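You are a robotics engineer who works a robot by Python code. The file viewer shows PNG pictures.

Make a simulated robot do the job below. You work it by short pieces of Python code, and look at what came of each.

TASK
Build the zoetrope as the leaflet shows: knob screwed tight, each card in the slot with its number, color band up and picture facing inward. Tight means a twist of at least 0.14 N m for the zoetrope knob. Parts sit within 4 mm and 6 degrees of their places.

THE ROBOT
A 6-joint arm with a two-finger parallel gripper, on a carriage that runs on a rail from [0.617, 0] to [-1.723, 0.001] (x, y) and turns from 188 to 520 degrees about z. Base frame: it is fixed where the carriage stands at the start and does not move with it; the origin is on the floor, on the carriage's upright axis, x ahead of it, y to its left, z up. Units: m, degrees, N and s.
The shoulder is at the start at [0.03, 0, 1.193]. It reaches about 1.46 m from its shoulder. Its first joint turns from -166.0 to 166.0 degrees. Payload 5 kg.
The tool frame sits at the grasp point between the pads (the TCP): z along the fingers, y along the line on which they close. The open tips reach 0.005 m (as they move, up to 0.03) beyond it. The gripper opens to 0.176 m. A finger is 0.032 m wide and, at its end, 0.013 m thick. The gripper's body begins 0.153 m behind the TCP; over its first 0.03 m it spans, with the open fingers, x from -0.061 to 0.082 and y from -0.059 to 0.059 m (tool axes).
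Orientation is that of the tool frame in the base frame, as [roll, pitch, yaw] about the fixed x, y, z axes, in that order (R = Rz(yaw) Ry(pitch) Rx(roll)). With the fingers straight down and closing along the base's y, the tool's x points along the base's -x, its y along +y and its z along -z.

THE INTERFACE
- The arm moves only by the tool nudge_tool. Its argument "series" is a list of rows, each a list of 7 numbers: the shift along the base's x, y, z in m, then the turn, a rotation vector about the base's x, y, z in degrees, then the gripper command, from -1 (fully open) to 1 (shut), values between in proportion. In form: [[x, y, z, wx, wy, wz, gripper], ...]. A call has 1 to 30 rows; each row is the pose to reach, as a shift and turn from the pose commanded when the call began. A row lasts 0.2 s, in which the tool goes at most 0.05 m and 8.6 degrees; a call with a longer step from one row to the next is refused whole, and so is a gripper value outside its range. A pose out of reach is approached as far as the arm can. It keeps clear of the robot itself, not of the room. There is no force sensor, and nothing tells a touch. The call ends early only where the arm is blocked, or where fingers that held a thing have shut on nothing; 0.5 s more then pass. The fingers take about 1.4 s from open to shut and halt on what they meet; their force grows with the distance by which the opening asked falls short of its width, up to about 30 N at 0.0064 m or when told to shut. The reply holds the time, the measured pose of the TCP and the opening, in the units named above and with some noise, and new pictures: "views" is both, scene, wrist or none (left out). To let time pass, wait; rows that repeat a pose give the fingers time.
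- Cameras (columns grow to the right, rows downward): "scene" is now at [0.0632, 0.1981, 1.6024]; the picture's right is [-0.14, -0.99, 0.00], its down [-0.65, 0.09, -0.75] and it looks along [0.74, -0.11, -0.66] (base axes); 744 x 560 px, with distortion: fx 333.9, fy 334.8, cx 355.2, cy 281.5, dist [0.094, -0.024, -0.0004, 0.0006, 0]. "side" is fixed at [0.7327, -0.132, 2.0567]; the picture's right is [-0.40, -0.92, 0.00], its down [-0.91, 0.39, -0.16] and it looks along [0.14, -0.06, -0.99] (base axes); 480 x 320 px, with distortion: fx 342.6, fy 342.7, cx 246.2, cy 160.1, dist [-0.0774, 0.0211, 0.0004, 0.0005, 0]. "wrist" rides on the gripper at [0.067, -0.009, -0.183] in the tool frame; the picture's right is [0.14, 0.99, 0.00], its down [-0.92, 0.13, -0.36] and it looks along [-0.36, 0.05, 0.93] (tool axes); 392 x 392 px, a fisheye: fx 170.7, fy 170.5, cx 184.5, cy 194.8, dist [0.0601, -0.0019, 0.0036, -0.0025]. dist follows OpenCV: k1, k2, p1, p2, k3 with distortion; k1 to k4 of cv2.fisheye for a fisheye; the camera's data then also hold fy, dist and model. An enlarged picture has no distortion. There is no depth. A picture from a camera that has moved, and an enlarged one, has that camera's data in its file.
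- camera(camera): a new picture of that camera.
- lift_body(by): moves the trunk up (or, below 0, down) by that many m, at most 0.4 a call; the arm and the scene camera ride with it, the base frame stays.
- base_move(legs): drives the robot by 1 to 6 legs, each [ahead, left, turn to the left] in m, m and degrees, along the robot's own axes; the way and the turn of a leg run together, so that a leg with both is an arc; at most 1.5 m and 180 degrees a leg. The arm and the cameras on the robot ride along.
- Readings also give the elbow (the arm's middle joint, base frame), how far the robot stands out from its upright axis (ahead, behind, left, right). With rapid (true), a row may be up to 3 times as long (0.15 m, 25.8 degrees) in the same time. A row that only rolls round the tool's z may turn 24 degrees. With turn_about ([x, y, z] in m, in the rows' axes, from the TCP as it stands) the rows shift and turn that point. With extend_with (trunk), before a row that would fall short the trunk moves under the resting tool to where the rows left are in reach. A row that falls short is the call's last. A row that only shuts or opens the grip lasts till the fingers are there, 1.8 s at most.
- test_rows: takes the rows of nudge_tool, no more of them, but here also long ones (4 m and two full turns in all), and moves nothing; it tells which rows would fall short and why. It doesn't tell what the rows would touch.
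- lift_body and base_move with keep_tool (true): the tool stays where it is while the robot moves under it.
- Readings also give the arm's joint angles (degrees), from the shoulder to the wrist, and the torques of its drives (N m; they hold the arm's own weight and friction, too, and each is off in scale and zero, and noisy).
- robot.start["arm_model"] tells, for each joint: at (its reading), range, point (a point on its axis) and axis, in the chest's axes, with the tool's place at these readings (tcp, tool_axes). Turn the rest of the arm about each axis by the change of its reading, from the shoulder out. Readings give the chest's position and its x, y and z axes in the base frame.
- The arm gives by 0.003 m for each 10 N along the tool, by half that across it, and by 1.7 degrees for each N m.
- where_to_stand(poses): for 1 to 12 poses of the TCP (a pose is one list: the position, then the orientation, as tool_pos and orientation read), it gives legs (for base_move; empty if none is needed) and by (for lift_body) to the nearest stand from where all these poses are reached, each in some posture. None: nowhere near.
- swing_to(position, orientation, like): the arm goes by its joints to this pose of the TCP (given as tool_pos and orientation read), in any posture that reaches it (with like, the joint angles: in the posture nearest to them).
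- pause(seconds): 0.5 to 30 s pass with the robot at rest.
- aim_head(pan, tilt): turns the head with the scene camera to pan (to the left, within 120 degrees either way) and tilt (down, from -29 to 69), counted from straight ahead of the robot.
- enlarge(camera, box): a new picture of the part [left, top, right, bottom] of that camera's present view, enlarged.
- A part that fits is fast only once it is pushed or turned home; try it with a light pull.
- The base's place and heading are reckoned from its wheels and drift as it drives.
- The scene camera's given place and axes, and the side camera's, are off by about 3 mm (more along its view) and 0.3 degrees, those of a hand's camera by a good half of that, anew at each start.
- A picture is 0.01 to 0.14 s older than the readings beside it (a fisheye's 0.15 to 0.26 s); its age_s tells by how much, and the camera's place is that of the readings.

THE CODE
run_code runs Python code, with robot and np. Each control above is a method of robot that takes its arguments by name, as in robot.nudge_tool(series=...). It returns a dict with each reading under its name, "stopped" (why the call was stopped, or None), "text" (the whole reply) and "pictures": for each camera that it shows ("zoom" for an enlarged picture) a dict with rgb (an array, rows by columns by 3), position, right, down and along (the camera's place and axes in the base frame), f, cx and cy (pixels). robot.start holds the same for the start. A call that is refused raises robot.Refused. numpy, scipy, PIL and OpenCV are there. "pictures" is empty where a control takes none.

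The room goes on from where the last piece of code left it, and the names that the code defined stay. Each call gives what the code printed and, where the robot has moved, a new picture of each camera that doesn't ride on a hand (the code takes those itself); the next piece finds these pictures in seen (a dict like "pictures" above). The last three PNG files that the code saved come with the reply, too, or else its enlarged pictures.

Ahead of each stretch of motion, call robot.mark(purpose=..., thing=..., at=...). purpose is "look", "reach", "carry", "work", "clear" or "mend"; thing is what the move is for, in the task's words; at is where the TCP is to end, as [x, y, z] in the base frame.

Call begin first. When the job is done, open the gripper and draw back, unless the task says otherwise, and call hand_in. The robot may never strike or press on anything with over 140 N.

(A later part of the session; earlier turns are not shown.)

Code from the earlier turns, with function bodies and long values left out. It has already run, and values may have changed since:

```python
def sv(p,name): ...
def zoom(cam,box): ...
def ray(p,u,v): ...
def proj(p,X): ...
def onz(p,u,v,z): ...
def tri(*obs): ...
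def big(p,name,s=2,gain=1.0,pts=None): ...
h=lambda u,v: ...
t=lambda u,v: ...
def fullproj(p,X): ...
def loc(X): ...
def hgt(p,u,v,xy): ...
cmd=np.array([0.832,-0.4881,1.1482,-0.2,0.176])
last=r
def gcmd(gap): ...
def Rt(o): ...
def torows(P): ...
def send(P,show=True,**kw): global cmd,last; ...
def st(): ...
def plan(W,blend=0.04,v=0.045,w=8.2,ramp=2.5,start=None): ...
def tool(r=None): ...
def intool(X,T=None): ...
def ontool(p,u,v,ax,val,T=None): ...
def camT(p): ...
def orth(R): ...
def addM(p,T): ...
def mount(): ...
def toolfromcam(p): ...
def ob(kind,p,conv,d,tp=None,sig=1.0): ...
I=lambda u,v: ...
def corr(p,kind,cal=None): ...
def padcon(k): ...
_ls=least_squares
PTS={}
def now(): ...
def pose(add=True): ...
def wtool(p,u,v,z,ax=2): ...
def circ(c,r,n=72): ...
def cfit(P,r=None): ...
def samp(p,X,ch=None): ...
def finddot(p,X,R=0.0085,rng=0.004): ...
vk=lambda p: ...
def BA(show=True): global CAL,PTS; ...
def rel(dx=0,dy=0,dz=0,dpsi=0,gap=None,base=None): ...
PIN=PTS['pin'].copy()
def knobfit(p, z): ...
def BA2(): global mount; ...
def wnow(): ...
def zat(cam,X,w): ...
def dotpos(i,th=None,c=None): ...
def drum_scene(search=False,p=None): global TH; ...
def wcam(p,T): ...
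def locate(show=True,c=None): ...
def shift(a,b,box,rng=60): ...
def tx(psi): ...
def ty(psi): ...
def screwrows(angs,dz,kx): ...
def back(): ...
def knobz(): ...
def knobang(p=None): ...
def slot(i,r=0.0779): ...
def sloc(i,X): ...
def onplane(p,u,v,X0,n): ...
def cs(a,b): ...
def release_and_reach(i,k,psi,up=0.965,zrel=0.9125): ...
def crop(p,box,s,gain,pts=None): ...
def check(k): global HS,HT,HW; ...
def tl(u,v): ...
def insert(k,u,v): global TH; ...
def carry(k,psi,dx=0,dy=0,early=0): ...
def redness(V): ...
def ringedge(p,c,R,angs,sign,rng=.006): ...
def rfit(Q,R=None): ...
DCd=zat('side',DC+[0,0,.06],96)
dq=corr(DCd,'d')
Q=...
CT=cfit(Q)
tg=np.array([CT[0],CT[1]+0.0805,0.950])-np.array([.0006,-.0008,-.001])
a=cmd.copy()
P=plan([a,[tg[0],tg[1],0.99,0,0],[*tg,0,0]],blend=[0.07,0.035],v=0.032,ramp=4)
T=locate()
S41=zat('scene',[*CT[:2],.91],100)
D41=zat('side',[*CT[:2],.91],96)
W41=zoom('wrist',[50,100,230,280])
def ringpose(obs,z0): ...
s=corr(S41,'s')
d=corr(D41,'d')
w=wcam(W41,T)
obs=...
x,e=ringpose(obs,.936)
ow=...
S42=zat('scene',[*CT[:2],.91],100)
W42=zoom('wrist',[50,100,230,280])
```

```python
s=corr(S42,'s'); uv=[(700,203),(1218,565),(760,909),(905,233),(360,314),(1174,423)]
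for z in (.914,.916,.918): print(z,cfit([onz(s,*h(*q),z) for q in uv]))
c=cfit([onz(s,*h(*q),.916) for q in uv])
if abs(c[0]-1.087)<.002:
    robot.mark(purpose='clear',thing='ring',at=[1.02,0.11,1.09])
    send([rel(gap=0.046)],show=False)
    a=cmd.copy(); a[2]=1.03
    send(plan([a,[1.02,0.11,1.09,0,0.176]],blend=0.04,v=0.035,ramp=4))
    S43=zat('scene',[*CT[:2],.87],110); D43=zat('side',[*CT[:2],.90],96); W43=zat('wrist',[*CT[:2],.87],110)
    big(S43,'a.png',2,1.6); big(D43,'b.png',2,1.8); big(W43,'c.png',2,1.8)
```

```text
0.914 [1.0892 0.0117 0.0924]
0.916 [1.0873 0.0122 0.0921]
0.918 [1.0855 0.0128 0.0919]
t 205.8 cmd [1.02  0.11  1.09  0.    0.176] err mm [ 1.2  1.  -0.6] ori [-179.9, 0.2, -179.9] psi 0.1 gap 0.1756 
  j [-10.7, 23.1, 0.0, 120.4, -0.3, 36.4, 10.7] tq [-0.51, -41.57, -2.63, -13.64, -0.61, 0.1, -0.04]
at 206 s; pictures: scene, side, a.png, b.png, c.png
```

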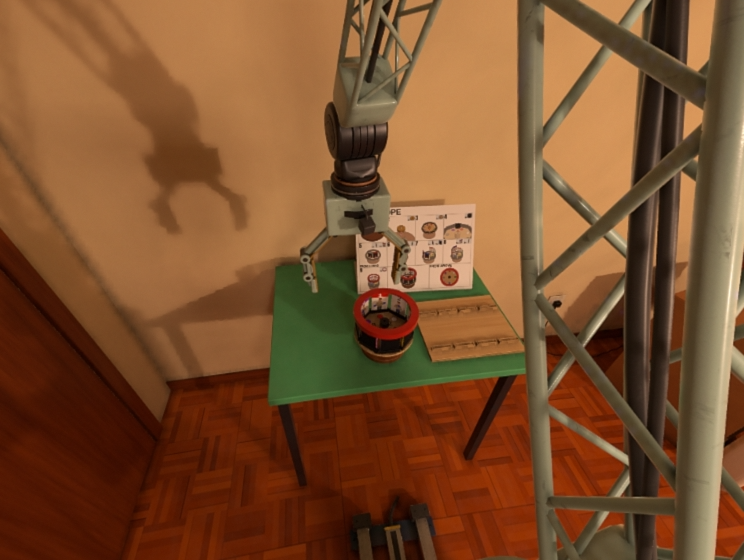

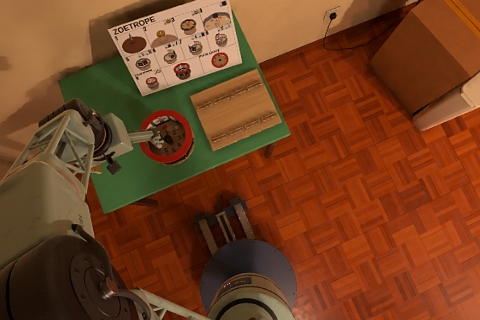

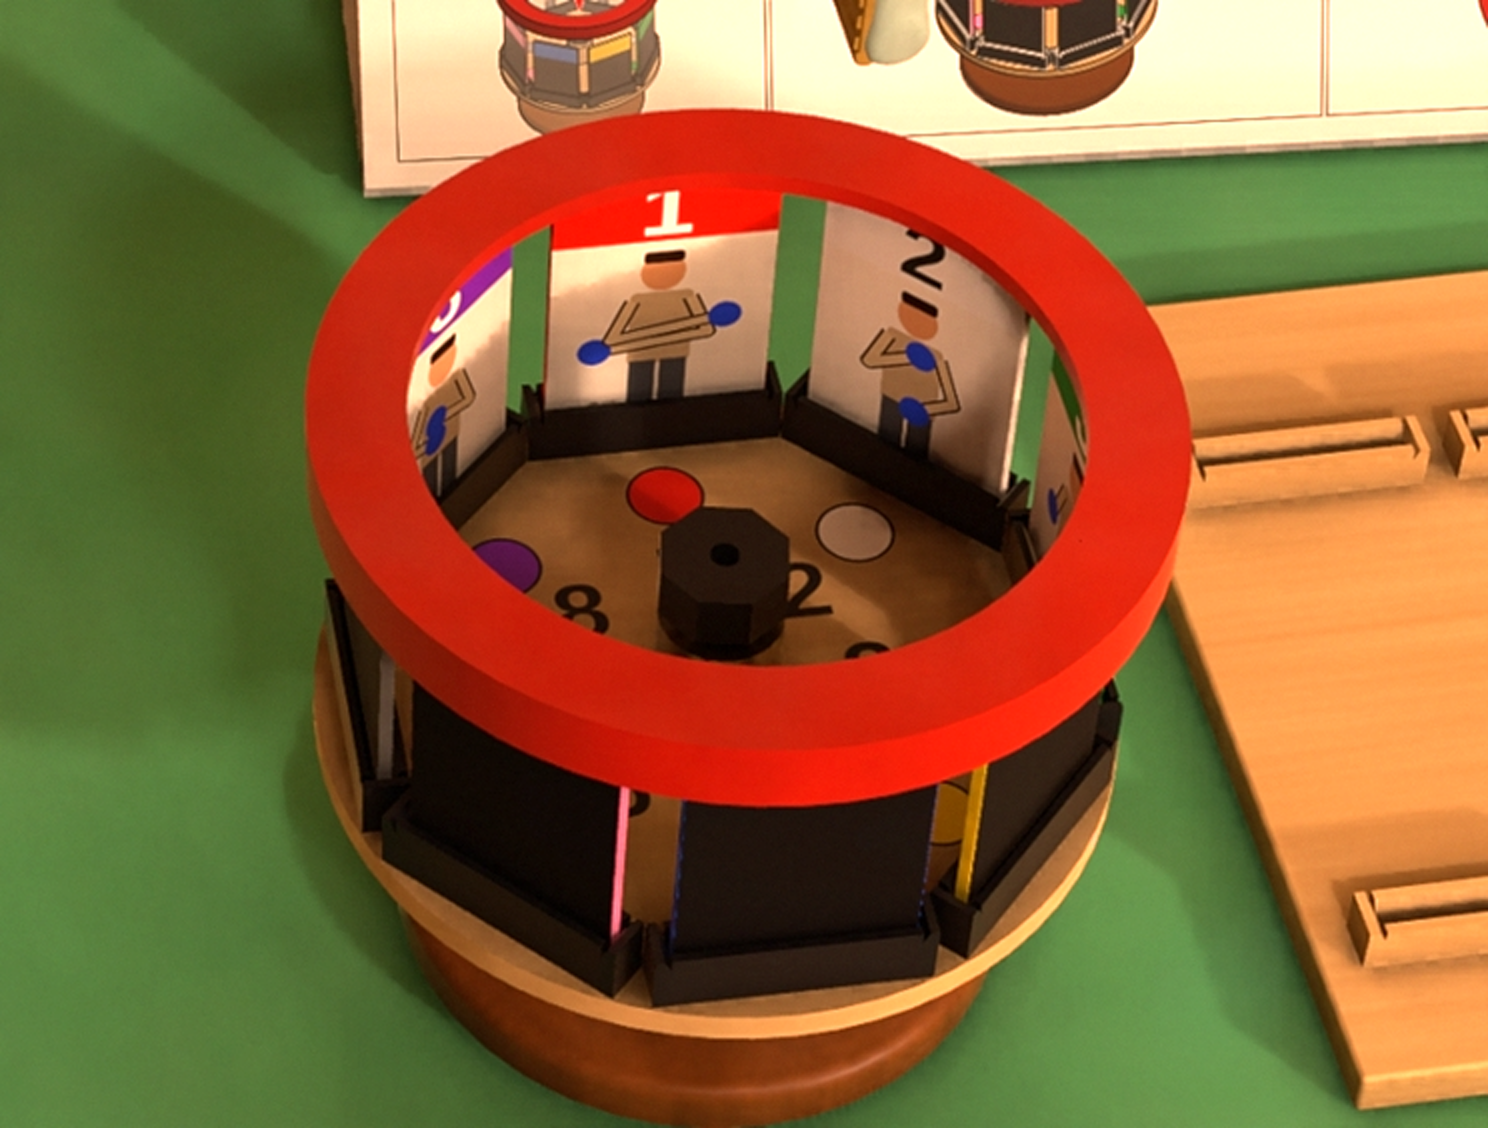

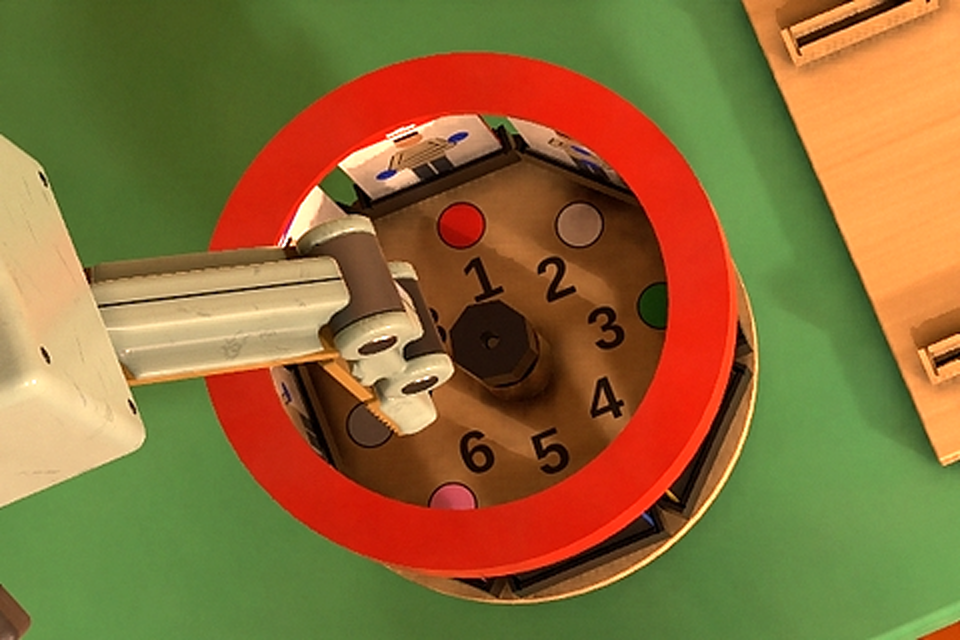

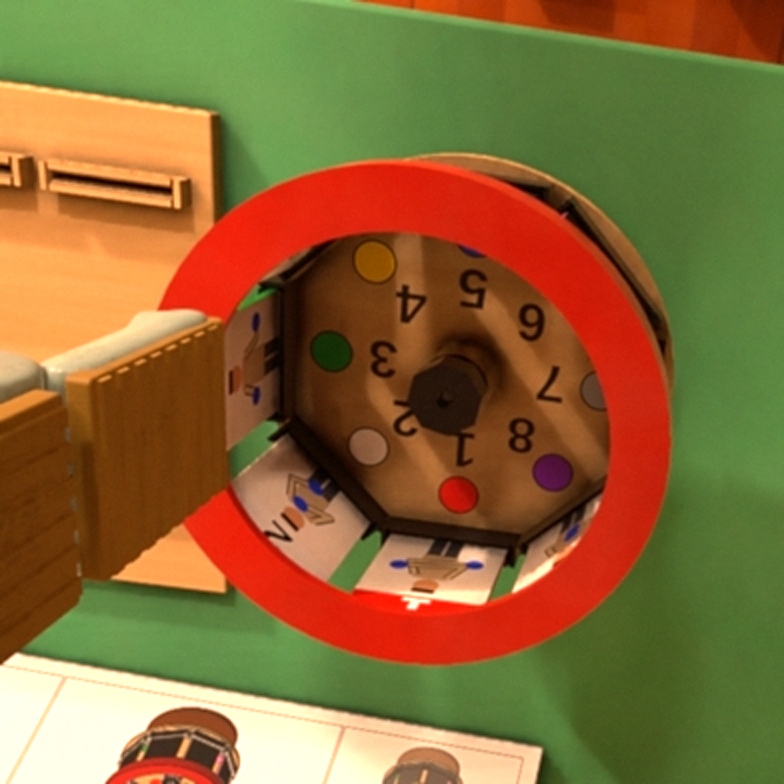

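```python
s=corr(S43,'s'); d=corr(D43,'d'); c=[1.087,0.013,.916]; obs=[]
for p,R,angs,sg in [(s,.0923,np.arange(-95,65,4),-1),(s,.0705,np.arange(100,235,4),1),(d,.0923,np.r_[np.arange(-40,50,4),np.arange(85,130,4)],-1),(d,.0703,np.arange(165,295,4),1)]:
    Q=ringedge(p,c,R,angs,sg,rng=.004); f=rfit(Q,R); ok=np.abs(np.hypot(*(Q[:,:2]-f[0]).T)-R)<.0006; print(f,ok.sum())
    obs+=[(p,uv,R) for uv in proj(p,Q[ok])]
x,e=ringpose(obs,.916); print('ring',x,e,'off pin mm',(x[:2]-PTS['pin'][:2])*1000,'tilt',np.degrees(np.hypot(x[3],x[4])))
print('knob top',hgt(s,*h(724.5,553.5),PIN)); print(drum_scene(p=S43))
big(zat('scene',PIN,40),'a.png',1,3.5)
```

```text
(array([1.0869, 0.0127]), 40, np.float64(0.0001555960143515972)) 39
(array([1.0874, 0.0124]), 34, np.float64(0.0002871704922434437)) 31
(array([1.0869, 0.0129]), 35, np.float64(0.0001283691956267402)) 35
(array([1.0869, 0.0133]), 33, np.float64(6.102203986949051e-05)) 30
ring [1.0867 0.0129 0.9166 0.0055 0.0002] 0.2812536598277288 off pin mm [ 0.0672 -1.3752] tilt 0.31634320435258345
knob top [1.0866 0.0146 0.871 ]
(array([ 1.0878,  0.014 , -0.627 ]), [1, 2], np.float64(0.04704481159281556))
at 206 s; pictures: a.png
```

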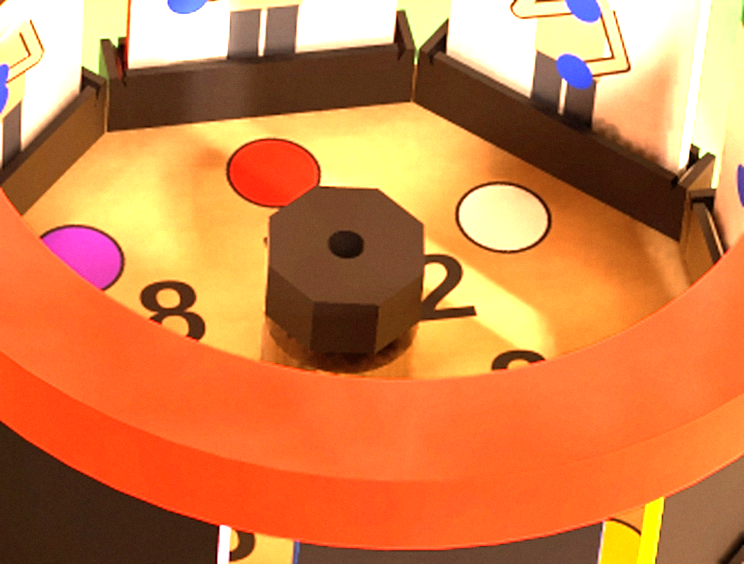

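Request:
hand_in()

```text
Handed in.
```

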